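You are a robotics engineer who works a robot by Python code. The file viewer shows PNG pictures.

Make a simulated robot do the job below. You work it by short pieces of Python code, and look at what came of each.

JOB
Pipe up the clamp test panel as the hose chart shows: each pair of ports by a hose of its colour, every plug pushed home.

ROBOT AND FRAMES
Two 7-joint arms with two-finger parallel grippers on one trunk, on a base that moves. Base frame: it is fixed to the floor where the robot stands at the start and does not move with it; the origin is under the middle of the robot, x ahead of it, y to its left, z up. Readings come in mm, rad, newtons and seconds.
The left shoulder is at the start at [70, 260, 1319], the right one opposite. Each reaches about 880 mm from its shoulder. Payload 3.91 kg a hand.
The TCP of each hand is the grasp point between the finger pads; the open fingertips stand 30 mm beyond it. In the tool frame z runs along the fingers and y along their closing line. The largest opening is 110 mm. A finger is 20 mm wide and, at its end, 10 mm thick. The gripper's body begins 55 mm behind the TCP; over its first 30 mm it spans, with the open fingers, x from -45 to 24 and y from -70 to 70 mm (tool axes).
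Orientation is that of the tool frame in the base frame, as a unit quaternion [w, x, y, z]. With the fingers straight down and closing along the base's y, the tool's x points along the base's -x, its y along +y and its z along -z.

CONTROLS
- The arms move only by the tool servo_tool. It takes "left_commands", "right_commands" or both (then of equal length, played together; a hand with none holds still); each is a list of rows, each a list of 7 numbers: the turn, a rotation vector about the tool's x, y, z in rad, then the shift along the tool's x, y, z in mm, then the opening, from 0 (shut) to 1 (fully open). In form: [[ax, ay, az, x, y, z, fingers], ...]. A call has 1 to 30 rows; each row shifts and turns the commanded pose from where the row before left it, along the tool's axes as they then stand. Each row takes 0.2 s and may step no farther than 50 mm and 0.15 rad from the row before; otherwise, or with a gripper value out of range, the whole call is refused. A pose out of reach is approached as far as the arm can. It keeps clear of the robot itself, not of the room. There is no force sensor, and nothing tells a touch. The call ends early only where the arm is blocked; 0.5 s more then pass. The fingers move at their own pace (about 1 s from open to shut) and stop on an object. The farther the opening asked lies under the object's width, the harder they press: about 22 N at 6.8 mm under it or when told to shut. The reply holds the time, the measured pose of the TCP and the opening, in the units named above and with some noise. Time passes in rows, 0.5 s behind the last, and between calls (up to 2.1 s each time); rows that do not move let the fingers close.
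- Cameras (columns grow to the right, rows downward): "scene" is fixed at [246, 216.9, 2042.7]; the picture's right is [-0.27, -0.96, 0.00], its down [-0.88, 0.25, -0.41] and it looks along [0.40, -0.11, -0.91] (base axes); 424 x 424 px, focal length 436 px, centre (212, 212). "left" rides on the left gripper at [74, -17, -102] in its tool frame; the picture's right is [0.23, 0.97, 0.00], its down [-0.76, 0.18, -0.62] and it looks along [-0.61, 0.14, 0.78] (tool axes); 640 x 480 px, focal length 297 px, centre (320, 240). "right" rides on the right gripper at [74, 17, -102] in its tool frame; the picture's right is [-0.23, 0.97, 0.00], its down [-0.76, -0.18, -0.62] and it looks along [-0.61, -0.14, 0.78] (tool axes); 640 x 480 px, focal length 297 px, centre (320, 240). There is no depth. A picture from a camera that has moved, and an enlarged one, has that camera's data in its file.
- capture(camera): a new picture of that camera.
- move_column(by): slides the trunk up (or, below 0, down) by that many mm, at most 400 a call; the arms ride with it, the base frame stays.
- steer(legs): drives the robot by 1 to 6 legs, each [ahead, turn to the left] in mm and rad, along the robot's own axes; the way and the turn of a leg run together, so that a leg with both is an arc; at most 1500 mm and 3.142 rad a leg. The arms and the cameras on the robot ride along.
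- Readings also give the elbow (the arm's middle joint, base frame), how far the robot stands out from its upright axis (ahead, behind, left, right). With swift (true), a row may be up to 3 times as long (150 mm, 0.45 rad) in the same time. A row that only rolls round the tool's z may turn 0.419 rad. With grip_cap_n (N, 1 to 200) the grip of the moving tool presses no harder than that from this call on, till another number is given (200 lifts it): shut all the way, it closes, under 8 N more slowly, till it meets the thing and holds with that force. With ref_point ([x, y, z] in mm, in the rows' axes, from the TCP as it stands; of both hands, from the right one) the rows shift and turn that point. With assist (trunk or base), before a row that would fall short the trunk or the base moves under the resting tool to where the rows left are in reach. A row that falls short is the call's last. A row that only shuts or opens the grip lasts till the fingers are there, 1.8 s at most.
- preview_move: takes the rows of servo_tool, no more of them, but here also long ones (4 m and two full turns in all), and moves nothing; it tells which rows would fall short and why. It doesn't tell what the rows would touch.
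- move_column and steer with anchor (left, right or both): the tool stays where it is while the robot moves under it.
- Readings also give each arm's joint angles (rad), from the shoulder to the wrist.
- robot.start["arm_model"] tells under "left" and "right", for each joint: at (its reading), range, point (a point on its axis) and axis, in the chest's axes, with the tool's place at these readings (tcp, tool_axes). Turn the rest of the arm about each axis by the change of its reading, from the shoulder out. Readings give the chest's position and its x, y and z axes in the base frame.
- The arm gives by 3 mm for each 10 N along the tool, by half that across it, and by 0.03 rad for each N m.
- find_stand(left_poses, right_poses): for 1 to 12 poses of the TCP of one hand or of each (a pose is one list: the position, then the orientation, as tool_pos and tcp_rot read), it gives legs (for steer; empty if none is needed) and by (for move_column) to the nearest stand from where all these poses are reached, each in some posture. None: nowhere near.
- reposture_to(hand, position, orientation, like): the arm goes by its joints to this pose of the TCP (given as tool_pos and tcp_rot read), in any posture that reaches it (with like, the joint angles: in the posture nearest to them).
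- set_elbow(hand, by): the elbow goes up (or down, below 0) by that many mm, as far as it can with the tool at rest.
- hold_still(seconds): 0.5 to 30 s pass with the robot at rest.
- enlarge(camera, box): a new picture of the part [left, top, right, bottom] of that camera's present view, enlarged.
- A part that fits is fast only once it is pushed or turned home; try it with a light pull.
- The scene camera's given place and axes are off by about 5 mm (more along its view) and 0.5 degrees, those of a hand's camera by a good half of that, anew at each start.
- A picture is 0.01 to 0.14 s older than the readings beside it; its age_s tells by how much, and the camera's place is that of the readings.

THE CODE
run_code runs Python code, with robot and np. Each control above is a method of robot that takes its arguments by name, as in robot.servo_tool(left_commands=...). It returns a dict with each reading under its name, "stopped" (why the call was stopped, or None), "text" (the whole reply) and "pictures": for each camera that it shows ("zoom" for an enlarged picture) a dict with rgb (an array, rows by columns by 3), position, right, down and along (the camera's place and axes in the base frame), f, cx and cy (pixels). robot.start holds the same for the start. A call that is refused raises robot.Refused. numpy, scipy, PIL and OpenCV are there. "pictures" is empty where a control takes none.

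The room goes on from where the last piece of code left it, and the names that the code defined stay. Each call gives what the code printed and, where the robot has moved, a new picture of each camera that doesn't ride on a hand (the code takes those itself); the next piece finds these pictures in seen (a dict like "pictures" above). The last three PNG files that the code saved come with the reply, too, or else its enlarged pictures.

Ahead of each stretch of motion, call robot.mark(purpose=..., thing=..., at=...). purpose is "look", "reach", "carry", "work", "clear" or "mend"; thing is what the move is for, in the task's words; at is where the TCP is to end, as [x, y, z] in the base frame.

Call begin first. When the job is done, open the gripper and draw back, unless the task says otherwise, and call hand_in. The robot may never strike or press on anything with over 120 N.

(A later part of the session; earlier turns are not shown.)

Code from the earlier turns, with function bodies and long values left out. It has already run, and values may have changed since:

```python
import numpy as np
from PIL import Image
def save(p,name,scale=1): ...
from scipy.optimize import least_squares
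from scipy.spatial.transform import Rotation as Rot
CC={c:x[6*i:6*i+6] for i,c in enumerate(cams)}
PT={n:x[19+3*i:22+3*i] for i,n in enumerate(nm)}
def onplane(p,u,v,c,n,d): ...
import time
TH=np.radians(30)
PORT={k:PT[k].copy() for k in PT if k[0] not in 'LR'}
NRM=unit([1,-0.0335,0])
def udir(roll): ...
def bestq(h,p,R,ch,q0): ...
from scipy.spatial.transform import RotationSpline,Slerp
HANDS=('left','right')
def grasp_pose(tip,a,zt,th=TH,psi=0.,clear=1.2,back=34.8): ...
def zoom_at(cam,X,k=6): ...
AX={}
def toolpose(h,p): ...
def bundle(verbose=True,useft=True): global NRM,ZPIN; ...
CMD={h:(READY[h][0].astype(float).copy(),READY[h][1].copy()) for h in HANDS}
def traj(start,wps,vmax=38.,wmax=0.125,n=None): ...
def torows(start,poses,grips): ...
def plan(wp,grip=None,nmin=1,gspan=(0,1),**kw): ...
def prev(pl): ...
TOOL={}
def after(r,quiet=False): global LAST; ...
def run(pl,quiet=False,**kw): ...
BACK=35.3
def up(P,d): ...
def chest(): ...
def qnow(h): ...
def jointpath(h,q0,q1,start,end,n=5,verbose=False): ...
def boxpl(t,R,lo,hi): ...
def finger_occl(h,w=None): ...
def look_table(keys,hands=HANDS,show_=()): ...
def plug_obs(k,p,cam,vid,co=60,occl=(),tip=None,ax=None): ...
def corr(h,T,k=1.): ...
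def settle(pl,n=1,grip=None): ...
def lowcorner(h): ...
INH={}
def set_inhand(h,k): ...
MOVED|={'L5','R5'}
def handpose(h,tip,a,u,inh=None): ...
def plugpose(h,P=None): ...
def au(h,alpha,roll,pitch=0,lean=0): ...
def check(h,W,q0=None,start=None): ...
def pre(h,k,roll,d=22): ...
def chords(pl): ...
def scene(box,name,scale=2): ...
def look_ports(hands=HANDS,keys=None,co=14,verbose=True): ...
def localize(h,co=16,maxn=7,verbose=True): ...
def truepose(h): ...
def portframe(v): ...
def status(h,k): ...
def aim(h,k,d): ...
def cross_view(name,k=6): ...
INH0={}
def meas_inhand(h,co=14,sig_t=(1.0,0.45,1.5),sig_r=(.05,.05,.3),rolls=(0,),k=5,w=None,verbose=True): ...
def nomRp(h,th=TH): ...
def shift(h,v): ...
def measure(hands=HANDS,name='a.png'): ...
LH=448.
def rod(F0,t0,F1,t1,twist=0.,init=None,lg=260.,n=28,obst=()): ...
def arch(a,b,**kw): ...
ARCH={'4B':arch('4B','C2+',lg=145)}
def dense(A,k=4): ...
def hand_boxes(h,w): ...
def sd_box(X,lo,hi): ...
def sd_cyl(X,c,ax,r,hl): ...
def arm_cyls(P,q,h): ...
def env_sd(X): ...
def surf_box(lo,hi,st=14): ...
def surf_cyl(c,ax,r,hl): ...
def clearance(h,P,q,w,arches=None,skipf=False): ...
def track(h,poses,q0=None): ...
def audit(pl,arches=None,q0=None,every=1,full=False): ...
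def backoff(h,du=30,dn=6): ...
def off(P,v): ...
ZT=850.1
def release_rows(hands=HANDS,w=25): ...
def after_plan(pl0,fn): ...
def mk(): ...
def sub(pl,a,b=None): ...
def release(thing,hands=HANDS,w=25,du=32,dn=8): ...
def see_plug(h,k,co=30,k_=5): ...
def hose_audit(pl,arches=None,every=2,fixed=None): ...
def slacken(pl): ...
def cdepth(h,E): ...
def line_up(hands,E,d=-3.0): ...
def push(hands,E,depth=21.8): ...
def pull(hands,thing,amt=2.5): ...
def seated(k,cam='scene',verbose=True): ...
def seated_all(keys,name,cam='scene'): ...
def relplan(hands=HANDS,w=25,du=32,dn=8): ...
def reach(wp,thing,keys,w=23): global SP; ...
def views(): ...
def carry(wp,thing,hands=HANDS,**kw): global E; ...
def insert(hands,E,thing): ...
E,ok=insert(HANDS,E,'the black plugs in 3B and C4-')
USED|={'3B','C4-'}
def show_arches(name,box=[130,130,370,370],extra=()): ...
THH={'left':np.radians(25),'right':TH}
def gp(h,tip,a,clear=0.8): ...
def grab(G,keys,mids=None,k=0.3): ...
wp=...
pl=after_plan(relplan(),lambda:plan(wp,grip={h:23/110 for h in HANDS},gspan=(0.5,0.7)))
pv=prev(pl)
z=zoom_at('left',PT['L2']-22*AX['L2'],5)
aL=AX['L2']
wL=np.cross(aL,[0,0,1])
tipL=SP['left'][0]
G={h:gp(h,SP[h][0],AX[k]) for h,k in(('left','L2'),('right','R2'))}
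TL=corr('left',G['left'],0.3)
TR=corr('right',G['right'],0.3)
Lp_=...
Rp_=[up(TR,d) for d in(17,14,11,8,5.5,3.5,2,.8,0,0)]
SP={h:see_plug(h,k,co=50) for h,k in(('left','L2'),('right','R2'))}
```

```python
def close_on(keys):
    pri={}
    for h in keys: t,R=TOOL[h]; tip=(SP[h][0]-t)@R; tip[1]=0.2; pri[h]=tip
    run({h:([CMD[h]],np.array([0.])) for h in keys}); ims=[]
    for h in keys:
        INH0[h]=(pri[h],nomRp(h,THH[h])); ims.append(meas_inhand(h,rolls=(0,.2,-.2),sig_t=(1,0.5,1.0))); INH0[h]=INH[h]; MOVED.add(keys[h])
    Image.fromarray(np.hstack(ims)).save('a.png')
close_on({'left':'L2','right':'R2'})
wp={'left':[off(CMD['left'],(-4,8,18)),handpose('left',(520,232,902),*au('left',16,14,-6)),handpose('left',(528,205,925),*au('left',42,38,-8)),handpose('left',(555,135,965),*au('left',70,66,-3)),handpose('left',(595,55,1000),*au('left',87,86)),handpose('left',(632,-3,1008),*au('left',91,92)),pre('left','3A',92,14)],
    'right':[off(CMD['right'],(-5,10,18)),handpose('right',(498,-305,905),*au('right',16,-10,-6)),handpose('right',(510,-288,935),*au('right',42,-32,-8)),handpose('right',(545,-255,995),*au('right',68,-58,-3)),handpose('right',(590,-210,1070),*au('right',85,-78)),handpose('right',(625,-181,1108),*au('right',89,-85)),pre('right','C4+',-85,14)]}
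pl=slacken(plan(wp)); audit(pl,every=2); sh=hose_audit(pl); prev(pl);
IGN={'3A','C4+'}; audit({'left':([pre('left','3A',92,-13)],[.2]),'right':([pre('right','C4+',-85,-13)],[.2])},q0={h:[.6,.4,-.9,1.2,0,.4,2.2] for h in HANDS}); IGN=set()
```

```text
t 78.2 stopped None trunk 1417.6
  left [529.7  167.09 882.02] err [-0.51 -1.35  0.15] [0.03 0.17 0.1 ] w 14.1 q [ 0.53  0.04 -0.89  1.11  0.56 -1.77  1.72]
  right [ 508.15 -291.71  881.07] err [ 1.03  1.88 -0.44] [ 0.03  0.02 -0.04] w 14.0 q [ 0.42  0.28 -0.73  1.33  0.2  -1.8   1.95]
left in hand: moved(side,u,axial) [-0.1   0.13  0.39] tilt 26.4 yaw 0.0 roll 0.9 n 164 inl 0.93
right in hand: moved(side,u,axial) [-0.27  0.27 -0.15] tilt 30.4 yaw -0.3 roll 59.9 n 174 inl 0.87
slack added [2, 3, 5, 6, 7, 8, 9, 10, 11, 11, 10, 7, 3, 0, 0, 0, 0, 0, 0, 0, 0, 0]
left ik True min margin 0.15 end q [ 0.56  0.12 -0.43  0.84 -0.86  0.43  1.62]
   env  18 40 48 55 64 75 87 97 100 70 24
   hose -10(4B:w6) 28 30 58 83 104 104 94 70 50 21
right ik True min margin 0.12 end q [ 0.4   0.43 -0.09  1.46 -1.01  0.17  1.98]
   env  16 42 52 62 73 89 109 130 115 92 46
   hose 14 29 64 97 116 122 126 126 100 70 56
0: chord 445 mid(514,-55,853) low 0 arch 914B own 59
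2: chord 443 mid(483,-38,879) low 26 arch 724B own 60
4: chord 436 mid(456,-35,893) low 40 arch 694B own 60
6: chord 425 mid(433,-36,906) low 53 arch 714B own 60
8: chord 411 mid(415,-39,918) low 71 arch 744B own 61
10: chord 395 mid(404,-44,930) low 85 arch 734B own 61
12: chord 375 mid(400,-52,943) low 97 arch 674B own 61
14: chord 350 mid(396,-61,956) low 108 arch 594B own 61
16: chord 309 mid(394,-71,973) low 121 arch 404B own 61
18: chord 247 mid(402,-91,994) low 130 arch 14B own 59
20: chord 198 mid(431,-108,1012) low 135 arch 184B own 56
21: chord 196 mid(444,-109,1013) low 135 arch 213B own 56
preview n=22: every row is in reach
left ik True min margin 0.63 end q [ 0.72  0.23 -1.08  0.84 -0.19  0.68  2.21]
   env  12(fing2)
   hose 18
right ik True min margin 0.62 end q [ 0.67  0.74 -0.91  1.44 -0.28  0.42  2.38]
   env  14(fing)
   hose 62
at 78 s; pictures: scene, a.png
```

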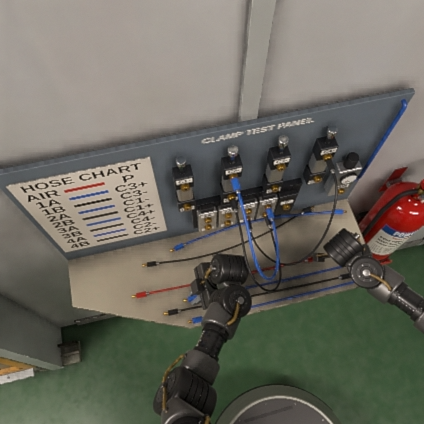

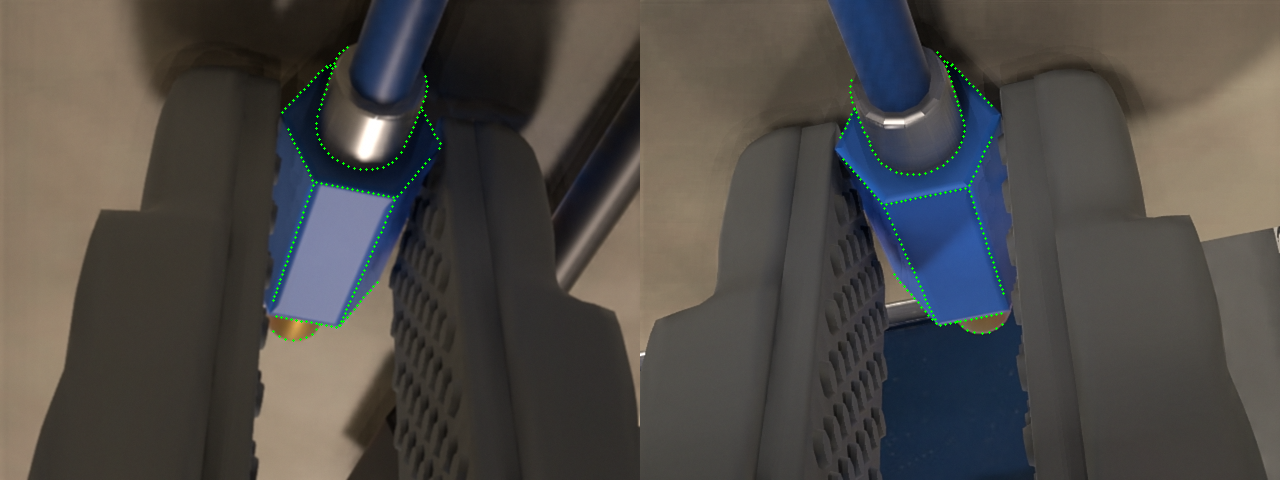

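```python
for h in HANDS: wp[h][0]=up(wp[h][0],3); wp[h][1]=up(wp[h][1],6)
wp['left'][0]=off(wp['left'][0],(0,6,0)); wp['right'][0]=off(wp['right'][0],(0,6,0))
TG={'left':'3A','right':'C4+'}
carry(wp,'blue hose to ports 3A and C4+')
```

```text
slack added [2, 4, 5, 6, 7, 8, 9, 10, 11, 11, 10, 7, 4, 0, 0, 0, 0, 0, 0, 0, 0, 0]
preview n=23: every row is in reach
t 83.2 stopped None trunk 1419.2
  left [ 619.91   11.15 1008.93] err [ 0.08 -3.48  1.78] [ 0.26 -0.04  0.15] w 14.1 q [ 0.56  0.07 -0.27  0.78 -0.99  0.34  1.48]
  right [ 610.92 -198.48 1114.53] err [-0.5   1.17 -0.17] [-0.12  0.15 -0.01] w 14.0 q [ 0.41  0.34  0.07  1.42 -1.17  0.07  1.9 ]
left in hand: moved(side,u,axial) [0.02 0.14 0.01] tilt 25.8 yaw 0.1 roll 0.8 n 165 inl 0.88
left 3A tip rel port (in,left,up) [-12.82  -1.77   0.44] axis deg [ 0.72 -0.13] give [ 0.18 -3.48  1.78]
right in hand: moved(side,u,axial) [-0.06  0.21 -0.29] tilt 30.3 yaw -0.5 roll 0.5 n 179 inl 0.84
right C4+ tip rel port (in,left,up) [-14.15   1.38  -0.72] axis deg [-0.19 -0.28] give [-0.53  1.16 -0.17]
at 83 s; pictures: scene, a.png, b.png, c.png
```

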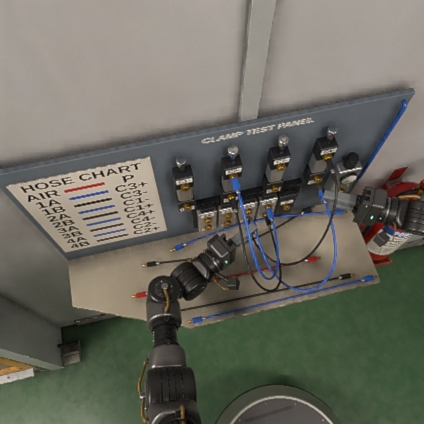

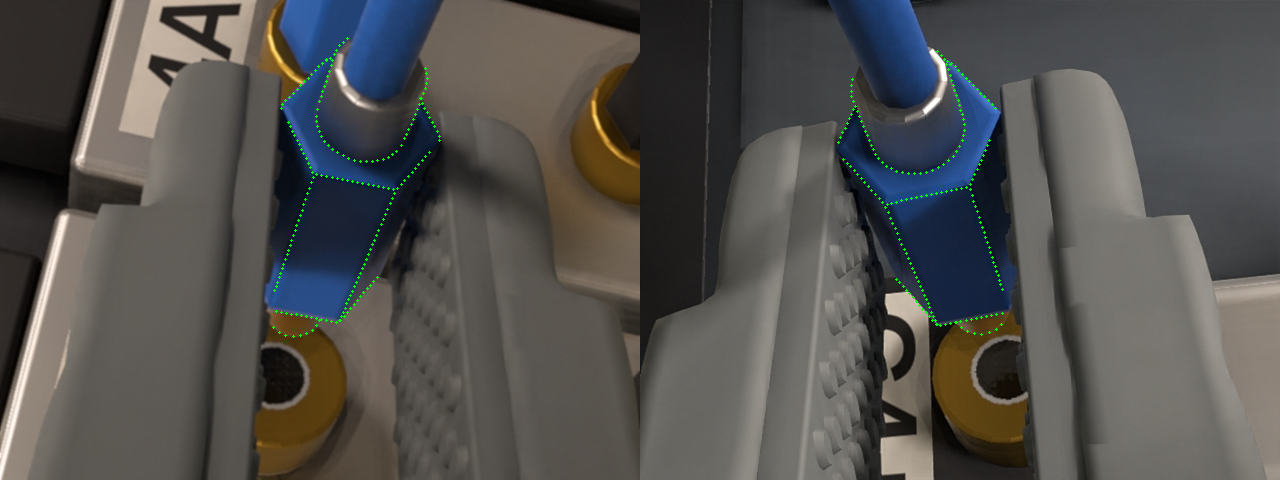

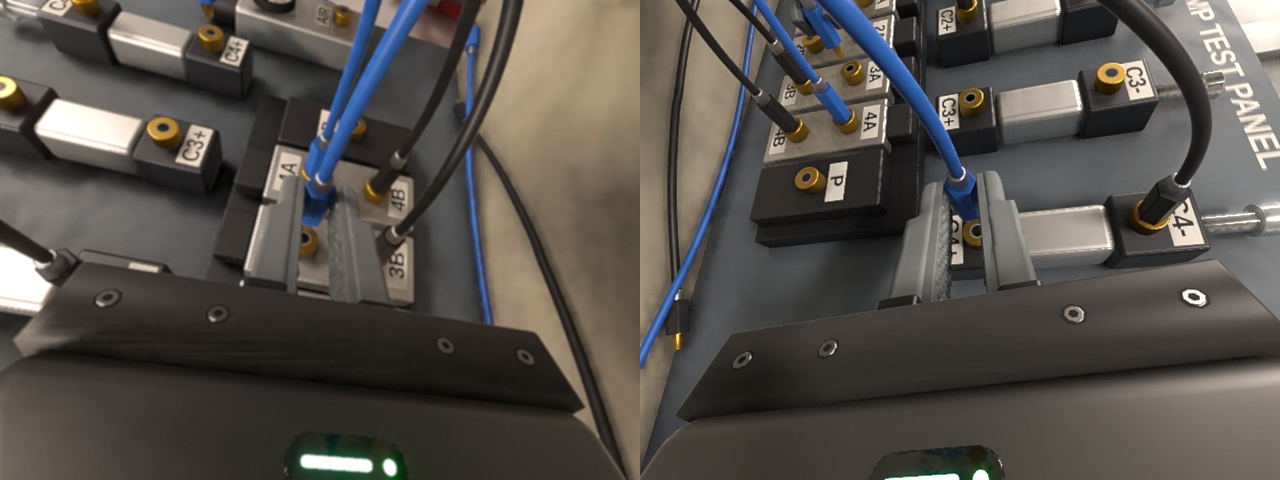

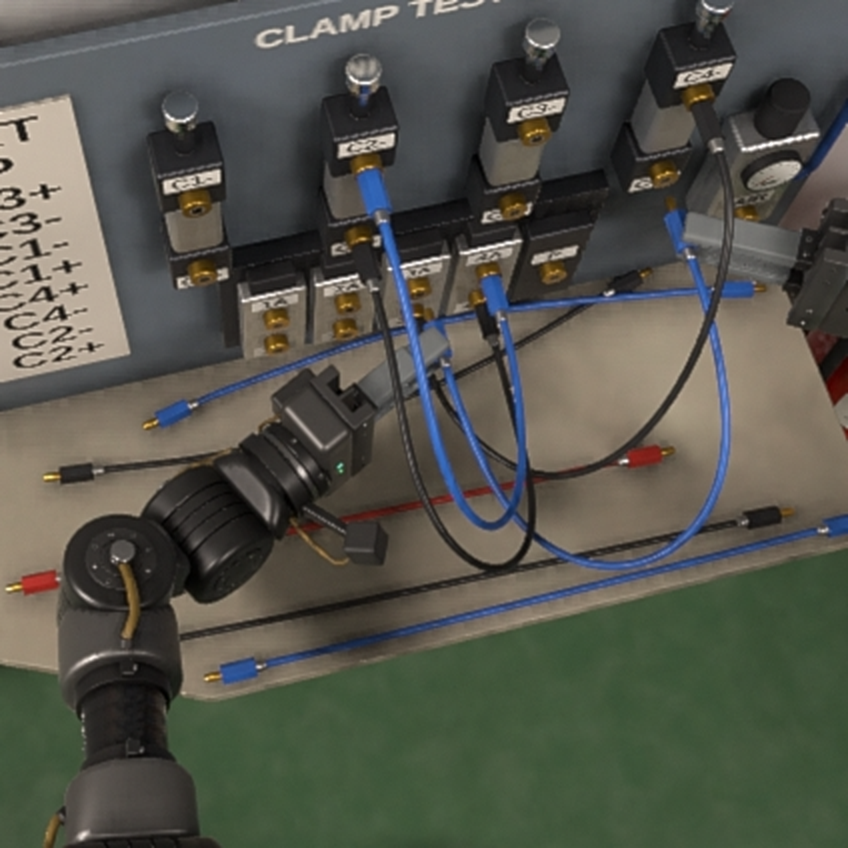

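```python
E,ok=insert(HANDS,E,'the blue plugs in 3A and C4+'); print(ok)
```

```text
-- line up
left in hand: moved(side,u,axial) [ 0.06  0.22 -0.03] tilt 25.7 yaw 0.2 roll 1.0 n 175 inl 0.87
left 3A tip rel port (in,left,up) [-2.58  0.76 -0.07] axis deg [-0.27 -0.12] give [ 0.93 -1.28  1.25]
right in hand: moved(side,u,axial) [-0.1   0.21 -0.31] tilt 30.3 yaw -0.6 roll 0.6 n 184 inl 0.87
right C4+ tip rel port (in,left,up) [-2.35  0.45  1.28] axis deg [-0.24 -0.36] give [1.12 2.03 0.81]
-- push
left in hand: moved(side,u,axial) [ 0.17 -0.15 -0.22] tilt 26.6 yaw 0.3 roll 0.2 n 165 inl 0.92
left 3A tip rel port (in,left,up) [13.54 -0.68  0.62] axis deg [-1.61 -0.39] give [-7.39 -1.36  1.58]
right in hand: moved(side,u,axial) [-0.08  0.61  0.11] tilt 29.1 yaw -0.4 roll 0.7 n 181 inl 0.86
right C4+ tip rel port (in,left,up) [12.75 -0.18  0.12] axis deg [-0.2  -0.39] give [-8.76  1.62  1.03]
3A scene depth [13.27  0.06 -0.01] n 33 inl 0.97 sd 0.35
C4+ scene depth [13.55  0.05 -0.02] n 45 inl 1.0 sd 0.33
-- pull
left in hand: moved(side,u,axial) [ 0.13 -0.12 -0.15] tilt 26.4 yaw 0.2 roll 0.2 n 168 inl 0.91
left 3A tip rel port (in,left,up) [13.07 -0.06  0.36] axis deg [-0.93 -0.26] give [ 0.33 -1.51  1.32]
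right in hand: moved(side,u,axial) [-0.11  0.58  0.15] tilt 29.1 yaw -0.5 roll 0.7 n 181 inl 0.83
right C4+ tip rel port (in,left,up) [12.45 -0.26  0.2 ] axis deg [-1.04 -0.03] give [0.6  1.65 0.09]
3A scene depth [13.51  0.03 -0.01] n 28 inl 1.0 sd 0.43
C4+ scene depth [13.13  0.09 -0.03] n 41 inl 1.0 sd 0.35
True
at 87 s; pictures: scene, a.png, c.png
```

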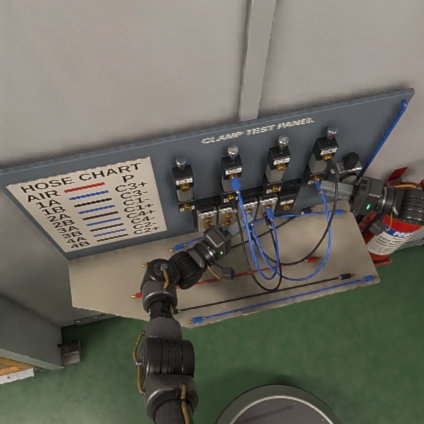

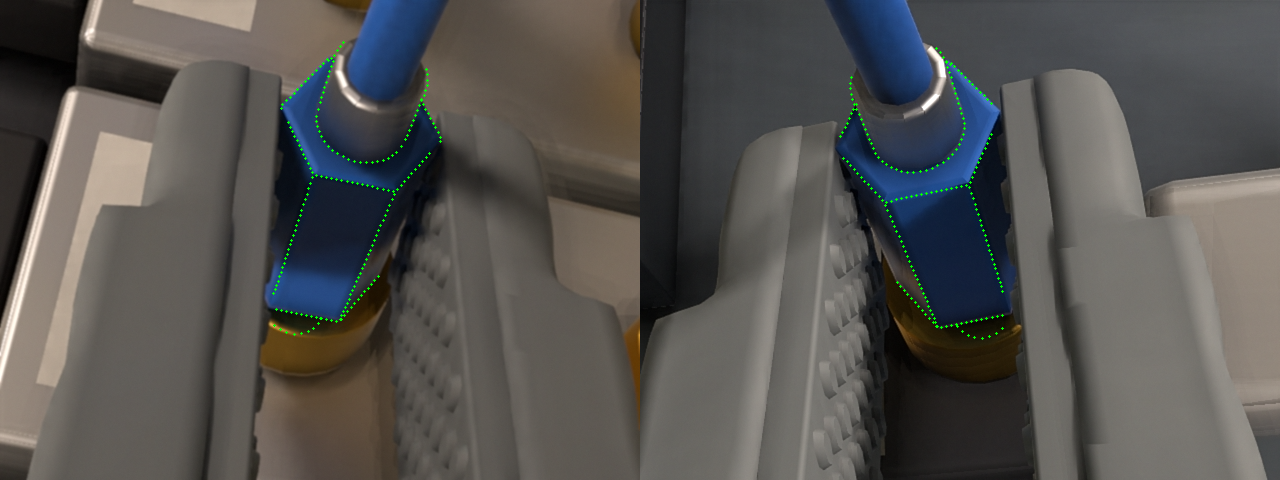

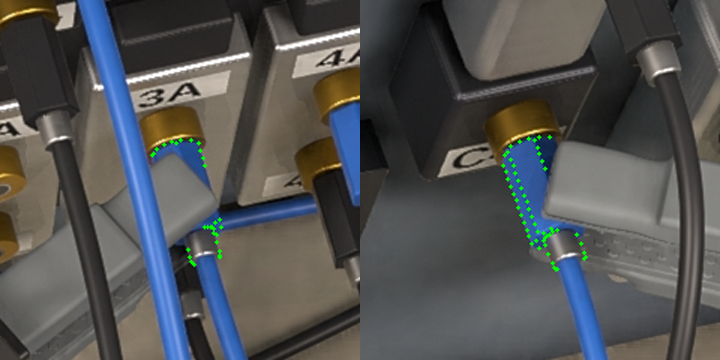

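```python
USED|={'3A','C4+'}; ARCH['3A']=arch('3A','C4+',lg=145)
PAIR={'4B':'C2+','4A':'C2-','3B':'C4-','3A':'C4+','2B':'C1+','2A':'C1-','1A':'C3+','1B':'C3-','P':'AIR'}
def hand_sdf(h,P,q,w=23):
    Bx=hand_boxes(h,w);Cy=arm_cyls(P,q,h)
    def f(X):
        Xl=(X-P[0])@P[1]; return np.min([sd_box(Xl,*Bx[b]) for b in('rail','body','cam','stalk','fing2')]+[sd_cyl(X,*Cy[c]) for c in('flange','w6','w5')],0)
    return f
def rodc(A,t0,t1,sdfs,lg=145.):
    n=len(A)-1;l=LH/n;F0,F1=A[0],A[-1]
    def f(x):
        P=np.vstack([F0,x.reshape(-1,3),F1]); T=np.diff(P,axis=0); Ln=np.linalg.norm(T,axis=1); U=np.vstack([t0,T/Ln[:,None],-t1]); K=np.diff(U,axis=0); K[[0,-1]]*=np.sqrt(2)
        M=np.vstack([P[1:-1],(P[1:]+P[:-1])/2]); d=np.min([s(M) for s in sdfs],0)
        return np.concatenate([K.ravel()/np.sqrt(l),(Ln-l)*0.3,np.sqrt(2*l*(P[1:-1,2]-600)/lg**3),0.03*np.clip(3-d,0,None),0.0002*(x-A[1:-1].ravel())])
    s=least_squares(f,A[1:-1].ravel(),max_nfev=40,x_scale=10.); P=np.vstack([F0,s.x.reshape(-1,3),F1]); M=np.vstack([P[1:-1],(P[1:]+P[:-1])/2]); d=np.min([s_(M) for s_ in sdfs],0)
    return P,(0.03**2*np.clip(3-d,0,None)).sum()*1000.   # newtons for EI = 1e-3 N m2
def brush(h,poses,keys,q0=None,sub=3):
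    PP=[]
    for a,b in zip(poses,poses[1:]):
        sl=Slerp([0,1],Rot.from_matrix([a[1],b[1]]))
        for s in(np.arange(sub)+1)/sub: PP.append((a[0]+(b[0]-a[0])*s,sl(s).as_matrix()))
    Q,_=track(h,PP,q0)
    for k in keys:
        A=ARCH[k].copy(); out=[]
        for i,(P,q) in enumerate(zip(PP,Q)):
            f=hand_sdf(h,P,q)
            if f(dense(A)).min()<6 or np.abs(A-ARCH[k]).max()>1: A,F=rodc(A,-NRM,-NRM,[f])
            else: F=0
            if i%sub==sub-1: d=A-ARCH[k]; j=np.linalg.norm(d,axis=1).argmax(); out.append('%s %.2fN'%(d[j].round().astype(int).tolist(),F) if np.abs(d).max()>1 else '-')
        print(k,' | '.join(out))
THH={'left':TH,'right':np.radians(25)}
G={'left':gp('left',PT['L1'],AX['L1']),'right':gp('right',PT['R1'],AX['R1'])}
wp={'left':[handpose('left',(600,135,985),*au('left',72,66)),handpose('left',(540,250,935),*au('left',36,30)),off(G['left'],(-4,14,36)),off(G['left'],(0,0,19))],
    'right':[handpose('right',(595,-290,1060),*au('right',72,-68)),handpose('right',(515,-335,950),*au('right',36,-32)),off(G['right'],(-4,-30,32)),off(G['right'],(0,-7,19))]}
pl=after_plan(relplan(),lambda:plan(wp,grip={h:23/110 for h in HANDS},gspan=(0.5,0.7)))
IGN={'3A','C4+'}; Qe=audit(pl); IGN=set(); prev(pl)
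t0=time.time(); Q,_=track('right',pl['right'][0]); brush('right',pl['right'][0][-8:]+[G['right']],['3A','3B'],Q[-8]); print(time.time()-t0)
show_arches('a.png')
```

```text
right ik True min margin 0.01 end q [ 0.45  0.28 -0.96  1.44  0.72 -1.94  1.7 ]
   env  16 16 20 25 30 47 68 83 95 106 111 113 111 99 88 80 74 69 65 61 57 52 41 26 19
   hose 2(3A:fing) 2(3A:fing) 8 23 35 55 75 88 96 105 111 115 110 107 97 85 72 58 42 24 13 16 -6(3A:w6) -23(3A:w6) -27(3A:w6)
left ik True min margin 0.03 end q [ 0.54  0.22 -1.09  1.31  0.75 -1.91  1.61]
   env  12(rail) 11(fing2) 15 16 24 44 62 76 89 101 102 95 89 82 76 71 67 64 61 59 57 54 48 30 19
   hose 3(3A:fing) 3(3A:fing) 9 23 35 57 76 86 94 100 107 111 111 108 103 97 88 77 64 55 53 59 47 35 24
preview n=25: every row is in reach
3A - | - | - | - | [3, 4, -6] 0.07N | [12, -2, -21] 0.22N | [16, 9, -23] 0.27N | [24, 5, -35] 0.19N
3B - | - | - | - | - | - | [-1, 8, 5] 0.02N | [0, 3, 2] 0.01N
18.803584337234497
at 87 s; pictures: scene, a.png
```

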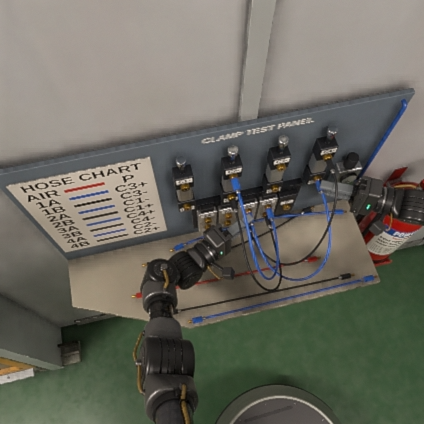

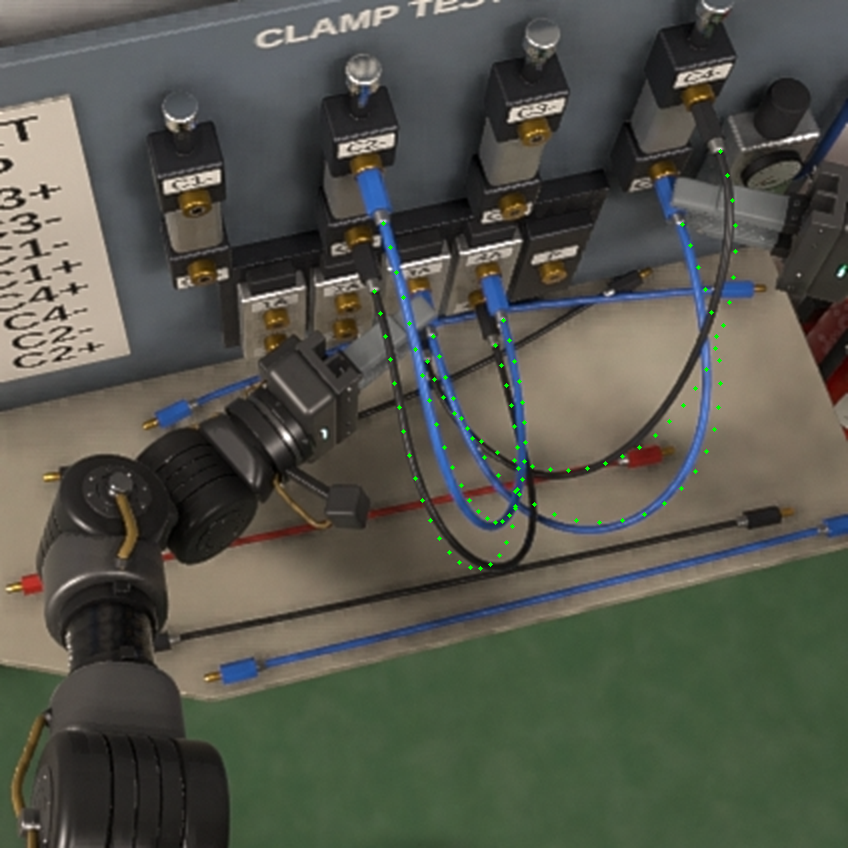

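```python
def nominh(th):
    a=np.array([-np.cos(th),0,np.sin(th)]); u=np.array([-np.sin(th),0,-np.cos(th)]); return (np.array([10,0,30.])+5.8*u+35.8*a,nomRp('x',th))
def best_any(h,P,ch_,n=10):
    res=[]
    for q0 in ([1.0,-0.3,-0.7,0.9,-0.6,-1.4,1.4],[1.4,-0.2,-1.1,1.0,-1.2,-0.7,2.5],[0.7,0,-0.6,1.5,0.3,-1.7,0.4],[0.7,0.5,-0.7,1.4,-0.6,0.2,2.2],[1.7,0,-1.7,1.1,-1.0,-0.2,2.8]):
        q,e,mg,J=bestq(h,P[0],P[1],ch_,np.array(q0)); res.append((round(mg-e/10,2),q.round(2),J[3].round()))
    res.sort(key=lambda r:-r[0]); out=[res[0]]+[r for r in res[1:] if np.abs(r[1]-res[0][1]).max()>0.4][:1]; return out
for th in(25,30):
    ih=nominh(np.radians(th))
    for k,ro in(('C1+',-18),('C1-',-45),('C3+',-5),('C3+',-15),('C3-',-35)):
        for d in(13,):
            P=handpose('right',PORT[k]+d*NRM,NRM,udir(ro),ih)
            for ch_ in([0,0,1419],[0,100,1419]):
                print(th,k,ro,ch_,best_any('right',P,np.array(ch_,float)))
```

```text
25 C1+ -18 [0, 0, 1419] [(np.float64(0.16), array([ 1.39, -0.24, -1.38,  0.84, -1.1 , -0.5 ,  2.53]), array([ 426., -141., 1361.])), (np.float64(-0.06), array([ 0.81, -0.43, -0.44,  1.09, -0.13, -1.45,  0.84]), array([ 334.,  -90., 1205.]))]
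25 C1+ -18 [0, 100, 1419] [(np.float64(0.32), array([ 1.4 ,  0.05, -1.44,  1.22, -1.14, -0.47,  2.67]), array([ 445., -149., 1361.])), (np.float64(0.11), array([ 0.83, -0.29, -0.15,  1.2 , -1.2 , -1.52,  1.61]), array([ 358.,  -48., 1199.]))]
25 C1- -45 [0, 0, 1419] [(np.float64(0.42), array([ 1.26,  0.01, -1.04,  1.27, -0.99, -0.51,  2.56]), array([ 435., -239., 1319.])), (np.float64(0.12), array([ 0.97, -0.24, -0.33,  1.2 , -1.21, -1.  ,  2.04]), array([ 388., -159., 1238.]))]
25 C1- -45 [0, 100, 1419] [(np.float64(0.39), array([ 1.24,  0.25, -1.02,  1.48, -1.06, -0.42,  2.61]), array([ 428., -230., 1313.])), (np.float64(-0.17), array([ 0.86, -0.53, -0.03,  1.41,  1.37, -1.74, -0.77]), array([ 337.,   32., 1230.]))]
25 C3+ -5 [0, 0, 1419] [(np.float64(0.21), array([ 1.57,  0.2 , -1.7 ,  1.41, -1.21, -0.37,  2.79]), array([ 447., -304., 1414.])), (np.float64(0.2), array([ 0.7 , -0.11, -0.5 ,  1.54,  0.41, -1.8 ,  0.18]), array([ 333., -205., 1151.]))]
25 C3+ -5 [0, 100, 1419] [(np.float64(0.29), array([ 1.62,  0.43, -1.79,  1.56, -1.12, -0.32,  2.71]), array([ 426., -291., 1428.])), (np.float64(0.16), array([ 0.63, -0.05, -0.23,  1.66,  0.23, -1.84,  0.07]), array([ 317., -135., 1132.]))]
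25 C3+ -15 [0, 0, 1419] [(np.float64(0.29), array([ 1.46,  0.32, -1.54,  1.48, -1.14, -0.4 ,  2.71]), array([ 437., -350., 1381.])), (np.float64(0.23), array([ 0.68, -0.16, -0.41,  1.55,  0.78, -1.78, -0.19]), array([ 324., -186., 1147.]))]
25 C3+ -15 [0, 100, 1419] [(np.float64(0.38), array([ 1.52,  0.55, -1.64,  1.59, -1.03, -0.31,  2.62]), array([ 408., -332., 1398.])), (np.float64(0.17), array([ 0.62, -0.12, -0.11,  1.66,  0.5 , -1.84, -0.22]), array([ 313., -113., 1131.]))]
25 C3- -35 [0, 0, 1419] [(np.float64(0.29), array([ 1.41,  0.5 , -1.24,  1.62, -1.1 , -0.27,  2.71]), array([ 414., -414., 1374.])), (np.float64(0.04), array([ 0.77, -0.28, -0.09,  1.67,  0.79, -1.96, -0.28]), array([ 344., -152., 1179.]))]
25 C3- -35 [0, 100, 1419] [(np.float64(0.38), array([ 1.47,  0.73, -1.35,  1.67, -1.  , -0.1 ,  2.62]), array([ 372., -389., 1395.])), (np.float64(-0.06), array([ 0.79, -0.29,  0.31,  1.73,  0.37, -2.05, -0.24]), array([ 351.,  -61., 1184.]))]
30 C1+ -18 [0, 0, 1419] [(np.float64(0.19), array([ 1.32, -0.21, -1.3 ,  0.95, -1.08, -0.7 ,  2.5 ]), array([ 425., -152., 1338.])), (np.float64(0.11), array([ 0.98, -0.29, -0.67,  1.03, -0.88, -1.25,  1.78]), array([ 380., -135., 1240.]))]
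30 C1+ -18 [0, 100, 1419] [(np.float64(0.31), array([ 1.34,  0.07, -1.36,  1.29, -1.15, -0.64,  2.66]), array([ 441., -155., 1339.])), (np.float64(0.18), array([ 0.81, -0.22, -0.31,  1.3 , -1.15, -1.45,  1.68]), array([ 356.,  -68., 1186.]))]
30 C1- -45 [0, 0, 1419] [(np.float64(0.41), array([ 1.2 ,  0.01, -1.  ,  1.34, -0.96, -0.66,  2.53]), array([ 429., -238., 1299.]))]
30 C1- -45 [0, 100, 1419] [(np.float64(0.4), array([ 1.18,  0.25, -0.97,  1.55, -1.05, -0.57,  2.6 ]), array([ 422., -228., 1293.])), (np.float64(-0.27), array([ 0.79, -0.59, -0.  ,  1.52,  1.24, -1.62, -0.7 ]), array([ 315.,   51., 1220.]))]
30 C3+ -5 [0, 0, 1419] [(np.float64(0.26), array([ 0.68, -0.07, -0.57,  1.6 ,  0.46, -1.74,  0.19]), array([ 326., -218., 1142.])), (np.float64(0.19), array([ 1.52,  0.22, -1.64,  1.48, -1.24, -0.52,  2.81]), array([ 445., -312., 1398.]))]
30 C3+ -5 [0, 100, 1419] [(np.float64(0.28), array([ 1.57,  0.46, -1.72,  1.63, -1.13, -0.47,  2.72]), array([ 422., -302., 1412.])), (np.float64(0.23), array([ 0.59, -0.01, -0.3 ,  1.72,  0.34, -1.78,  0.04]), array([ 306., -147., 1122.]))]
30 C3+ -15 [0, 0, 1419] [(np.float64(0.28), array([ 1.41,  0.34, -1.48,  1.55, -1.15, -0.55,  2.72]), array([ 433., -356., 1362.])), (np.float64(0.25), array([ 0.64, -0.15, -0.45,  1.6 ,  0.83, -1.7 , -0.2 ]), array([ 314., -190., 1137.]))]
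30 C3+ -15 [0, 100, 1419] [(np.float64(0.38), array([ 1.45,  0.58, -1.57,  1.67, -1.03, -0.45,  2.62]), array([ 401., -341., 1380.])), (np.float64(0.23), array([ 0.59, -0.09, -0.19,  1.71,  0.7 , -1.77, -0.33]), array([ 304., -121., 1123.]))]
30 C3- -35 [0, 0, 1419] [(np.float64(0.28), array([ 1.35,  0.5 , -1.17,  1.7 , -1.11, -0.41,  2.72]), array([ 410., -416., 1356.])), (np.float64(0.1), array([ 0.74, -0.25, -0.18,  1.72,  0.95, -1.9 , -0.34]), array([ 338., -161., 1169.]))]
30 C3- -35 [0, 100, 1419] [(np.float64(0.37), array([ 1.39,  0.74, -1.26,  1.75, -1.  , -0.24,  2.63]), array([ 366., -394., 1376.])), (np.float64(0.0), array([ 0.74, -0.26,  0.21,  1.79,  0.55, -2.  , -0.32]), array([ 341.,  -69., 1170.]))]
at 87 s; pictures: none, as the robot has not moved
```

```python
release('plugs in 3A and C4+')
reach(wp,'plugs of the black hose for 2B and C1+',{'left':'L1','right':'R1'}); scene([130,130,370,370],'c.png')
z=zoom_at('right',PT['R1']-22*AX['R1'],3); save(z,'b.png',1)
aR=AX['R1']; wR=np.cross(aR,[0,0,1]); tipR=SP['right'][0]
for s in(0,-20,-36,-50): 
    X=tipR+s*aR; print(s,(np.cross(PT['R0']-X,AX['R0'])[2]).round(1))
```

```text
preview n=22: every row is in reach
t 94.1 stopped None trunk 1418.0
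  left [507.5  224.3  902.72] err [ 0.18 -2.23  1.84] [-0.06 -0.12 -0.11] w 23.1 q [ 0.59  0.21 -1.2   1.26  0.99 -1.94  1.45]
  right [ 480.65 -240.1   903.1 ] err [0.86 2.1  1.78] [-0.18  0.05  0.04] w 23.3 q [ 0.5   0.28 -1.06  1.41  0.89 -1.97  1.59]
L1 seen [510.06 266.47 857.06] d [ 0.22 -1.62  0.11] yaw 0.2 n 233 inl 0.82
R1 seen [ 476.78 -274.66  856.84] d [-0.65  0.08  0.04] yaw -0.0 n 293 inl 0.88
0 19.1
-20 19.7
-36 20.2
-50 20.6
at 94 s; pictures: scene, a.png, c.png, b.png
```

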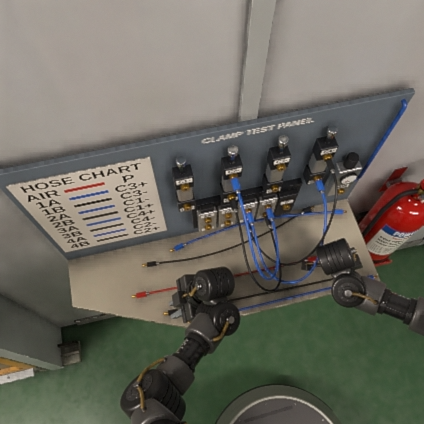

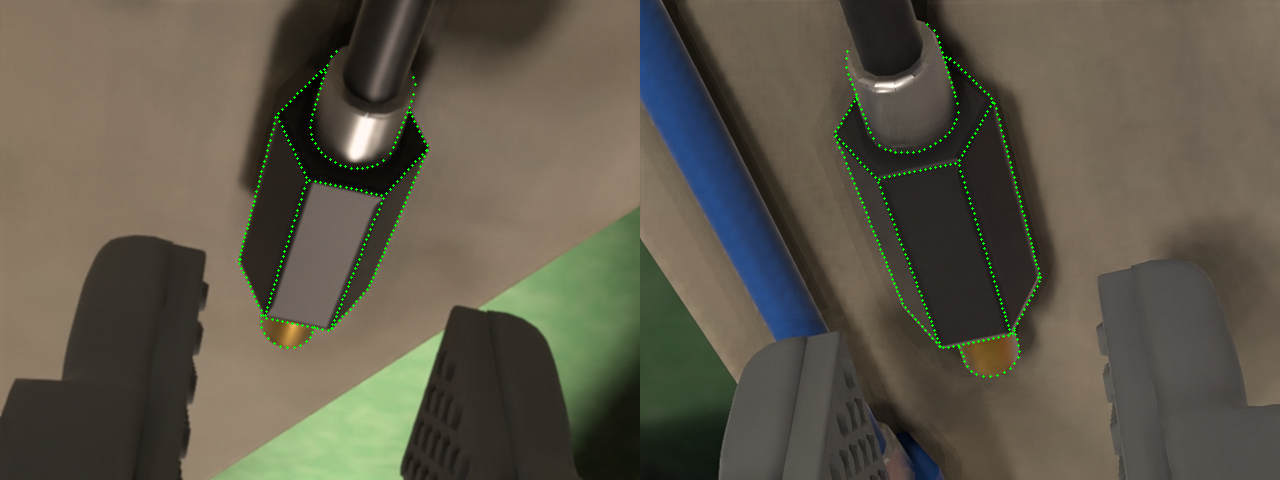

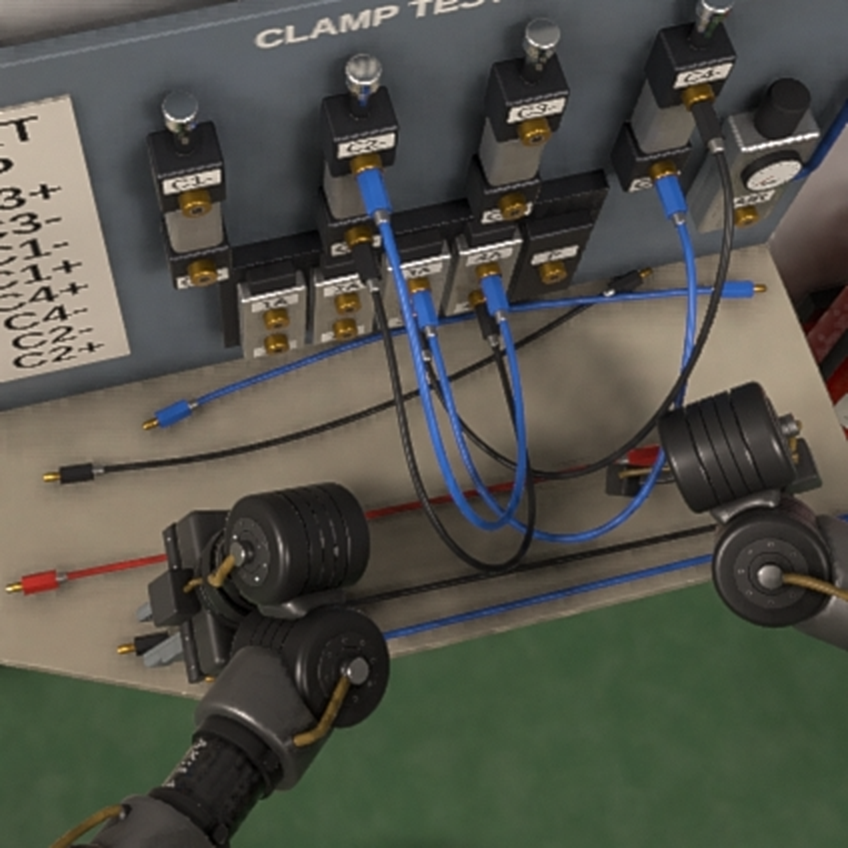

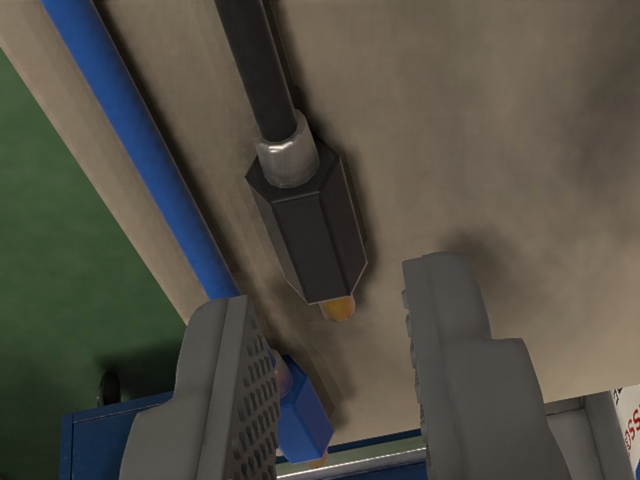

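```python
G={h:gp(h,SP[h][0],AX[k]) for h,k in(('left','L1'),('right','R1'))}
TL=corr('left',G['left'],0.3);TR=corr('right',G['right'],0.3)
Rp_=[off(TR,(2,-2,15)),off(TR,(2.5,0,10)),off(TR,(3,0,8.6)),off(TR,(8.5,0,8.6)),off(TR,(8.5,0,8.6)),off(TR,(7,0,5)),off(TR,(6.5,0,1.5)),off(TR,(6.5,0,0)),off(TR,(6.5,0,0))]
Lp_=[up(TL,d) for d in(16,13,10,7,4.5,2.5,1,0,0)]
run({'left':(Lp_,np.full(9,23/110)),'right':(Rp_,np.full(9,23/110))})
PT['R1']=PT['R1']+[3,0,0]
SP={h:see_plug(h,k,co=50) for h,k in(('left','L1'),('right','R1'))}
def grip_report(keys):
    for h in keys:
        t,R=TOOL[h]; c=lowcorner(h); a=SP[h][1]; print(h,'corner below axis',(SP[h][0][2]-c[2]).round(1),'behind tip',((SP[h][0]-c)@a).round(1),'side',((SP[h][0]-25*a-t)@R[:,1]).round(1),'yaw',np.degrees(a@R[:,1]).round(1))
    Image.fromarray(np.hstack([SP[h][2] for h in keys])).save('b.png')
grip_report(HANDS)
```

```text
t 96.0 stopped None trunk 1418.0
  left [506.69 225.87 884.69] err [-0.79  0.3   3.36] [ 0.11 -0.18 -0.18] w 23.1 q [ 0.55  0.17 -1.14  1.18  0.99 -1.85  1.42]
  right [ 486.23 -233.62  883.01] err [0.84 2.12 1.22] [-0.17  0.14  0.03] w 23.3 q [ 0.48  0.22 -1.01  1.31  0.88 -1.89  1.56]
L1 seen [509.22 269.18 858.49] d [-0.62  1.09  1.53] yaw 0.3 n 223 inl 0.87
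R1 seen [ 481.85 -273.64  856.8 ] d [1.42 1.11 0.  ] yaw 1.5 n 264 inl 0.92
left corner below axis 4.8 behind tip 37.0 side 0.1 yaw 0.4
right corner below axis 5.2 behind tip 36.5 side -2.6 yaw 1.5
at 96 s; pictures: scene, b.png
```

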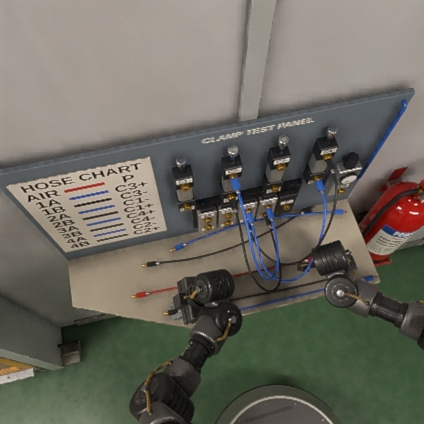

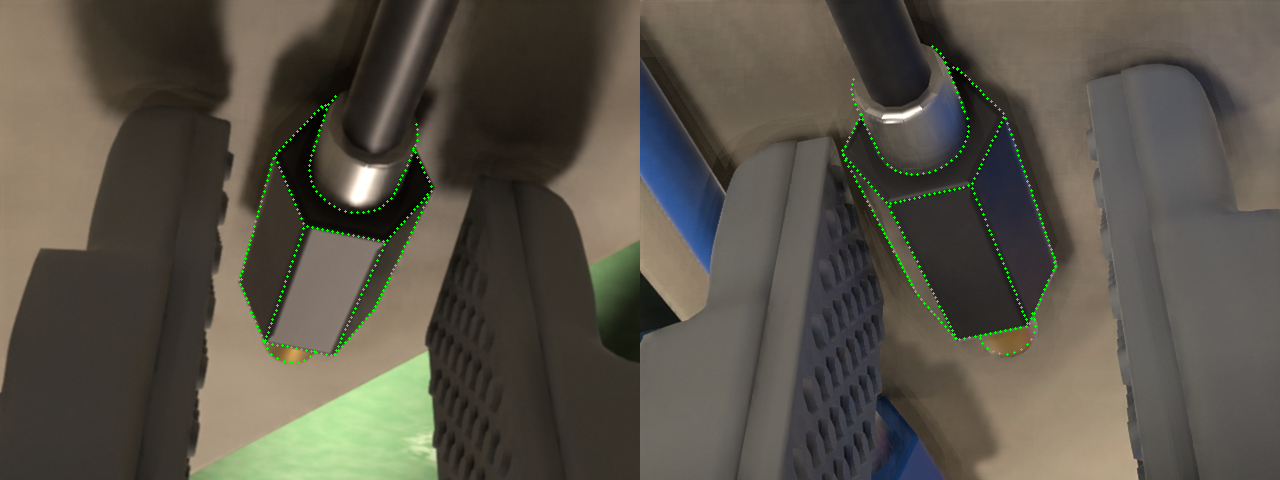

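```python
close_on({'left':'L1','right':'R1'})
wp={'left':[off(CMD['left'],(-3,-8,22)),handpose('left',(505,248,905),*au('left',18,15,-6)),handpose('left',(500,215,925),*au('left',44,40,-8)),handpose('left',(505,170,950),*au('left',70,66,-3)),handpose('left',(520,140,970),*au('left',86,82)),handpose('left',(545,115,975),*au('left',90,88)),handpose('left',(590,70,965),*au('left',91,88)),handpose('left',(635,46,960),*au('left',91,88)),pre('left','2B',88,14)],
    'right':[off(CMD['right'],(-6,-7,22)),handpose('right',(470,-288,908),*au('right',18,-14,-6)),handpose('right',(465,-278,945),*au('right',44,-36,-8)),handpose('right',(465,-225,1040),*au('right',70,-58,-3)),handpose('right',(480,-110,1180),*au('right',86,-60)),handpose('right',(510,40,1225),*au('right',90,-45)),handpose('right',(570,140,1165),*au('right',91,-26)),handpose('right',(630,148,1118),*au('right',91,-19)),pre('right','C1+',-18,14)]}
pl=slacken(plan(wp)); audit(pl,every=2); sh=hose_audit(pl); prev(pl);
```

```text
t 96.8 stopped None trunk 1418.0
  left [506.72 225.78 884.51] err [-0.77  0.21  3.19] [ 0.12 -0.17 -0.19] w 14.2 q [ 0.55  0.17 -1.14  1.18  0.99 -1.85  1.42]
  right [ 486.25 -233.52  882.89] err [0.86 2.23 1.11] [-0.16  0.14  0.04] w 14.3 q [ 0.48  0.22 -1.01  1.31  0.88 -1.89  1.56]
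left in hand: moved(side,u,axial) [ 0.07  0.6  -0.23] tilt 30.4 yaw 0.0 roll 0.1 n 150 inl 0.85
right in hand: moved(side,u,axial) [-0.7   0.08  0.16] tilt 26.2 yaw -0.9 roll 0.2 n 205 inl 0.77
slack added [5, 5, 6, 7, 10, 12, 16, 19, 22, 25, 25, 25, 25, 26, 26, 25, 23, 21, 15, 5, 0, 0, 0, 0, 0, 0, 0, 0, 0, 0, 0]
left ik True min margin 0.04 end q [ 0.59  0.32 -0.97  0.92 -0.26  0.64  2.06]
   env  14(fing) 41 47 53 58 63 69 76 83 89 86 79 75 65 59 33
   hose 16 32 33 52 74 98 117 124 128 122 119 108 88 84 53 45
right ik False min margin 0.0 end q [ 1.34 -0.19 -1.32  1.03 -1.17 -0.64  2.61]
   env  19 43 52 64 79 104 141 184 181 183 171 153 132 97 47 20
   hose -27(3A:w6) 0(3A:cam) 41 68 85 97 72 55 60 69 94 61 45 38 16 17
0: chord 445 mid(489,-9,853) low 0 arch 954B own 60
2: chord 443 mid(467,-16,878) low 25 arch 784B own 61
4: chord 438 mid(441,-18,889) low 36 arch 814B own 61
6: chord 429 mid(415,-20,902) low 52 arch 864B own 61
8: chord 417 mid(390,-24,915) low 68 arch 944B own 61
10: chord 402 mid(369,-25,931) low 76 arch 1024B own 61
12: chord 384 mid(352,-24,949) low 83 arch 883A own 61
14: chord 363 mid(339,-20,975) low 91 arch 703A own 60
16: chord 346 mid(332,-11,1007) low 98 arch 823B own 60
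18: chord 330 mid(328,3,1037) low 104 arch 1003B own 60
20: chord 312 mid(325,30,1061) low 107 arch 1084A own 60
22: chord 279 mid(320,64,1078) low 115 arch 804A own 59
24: chord 234 mid(329,98,1074) low 121 arch 714A own 55
26: chord 212 mid(360,117,1043) low 109 arch 704B own 34
28: chord 188 mid(407,116,1010) low 97 arch 583B own 26
30: chord 184 mid(444,125,1006) low 96 arch 493B own 21
preview n=31: right hand would fall short: row 12, 13, 14, 15, 16 (row 12: joint 7 at its end (1 is at the shoulder); short by 69.0 mm and 0.122 rad; another posture of the arm reaches the last pose; with assist the robot looks for a place from which the rows are in reach)
at 97 s; pictures: scene, a.png
```

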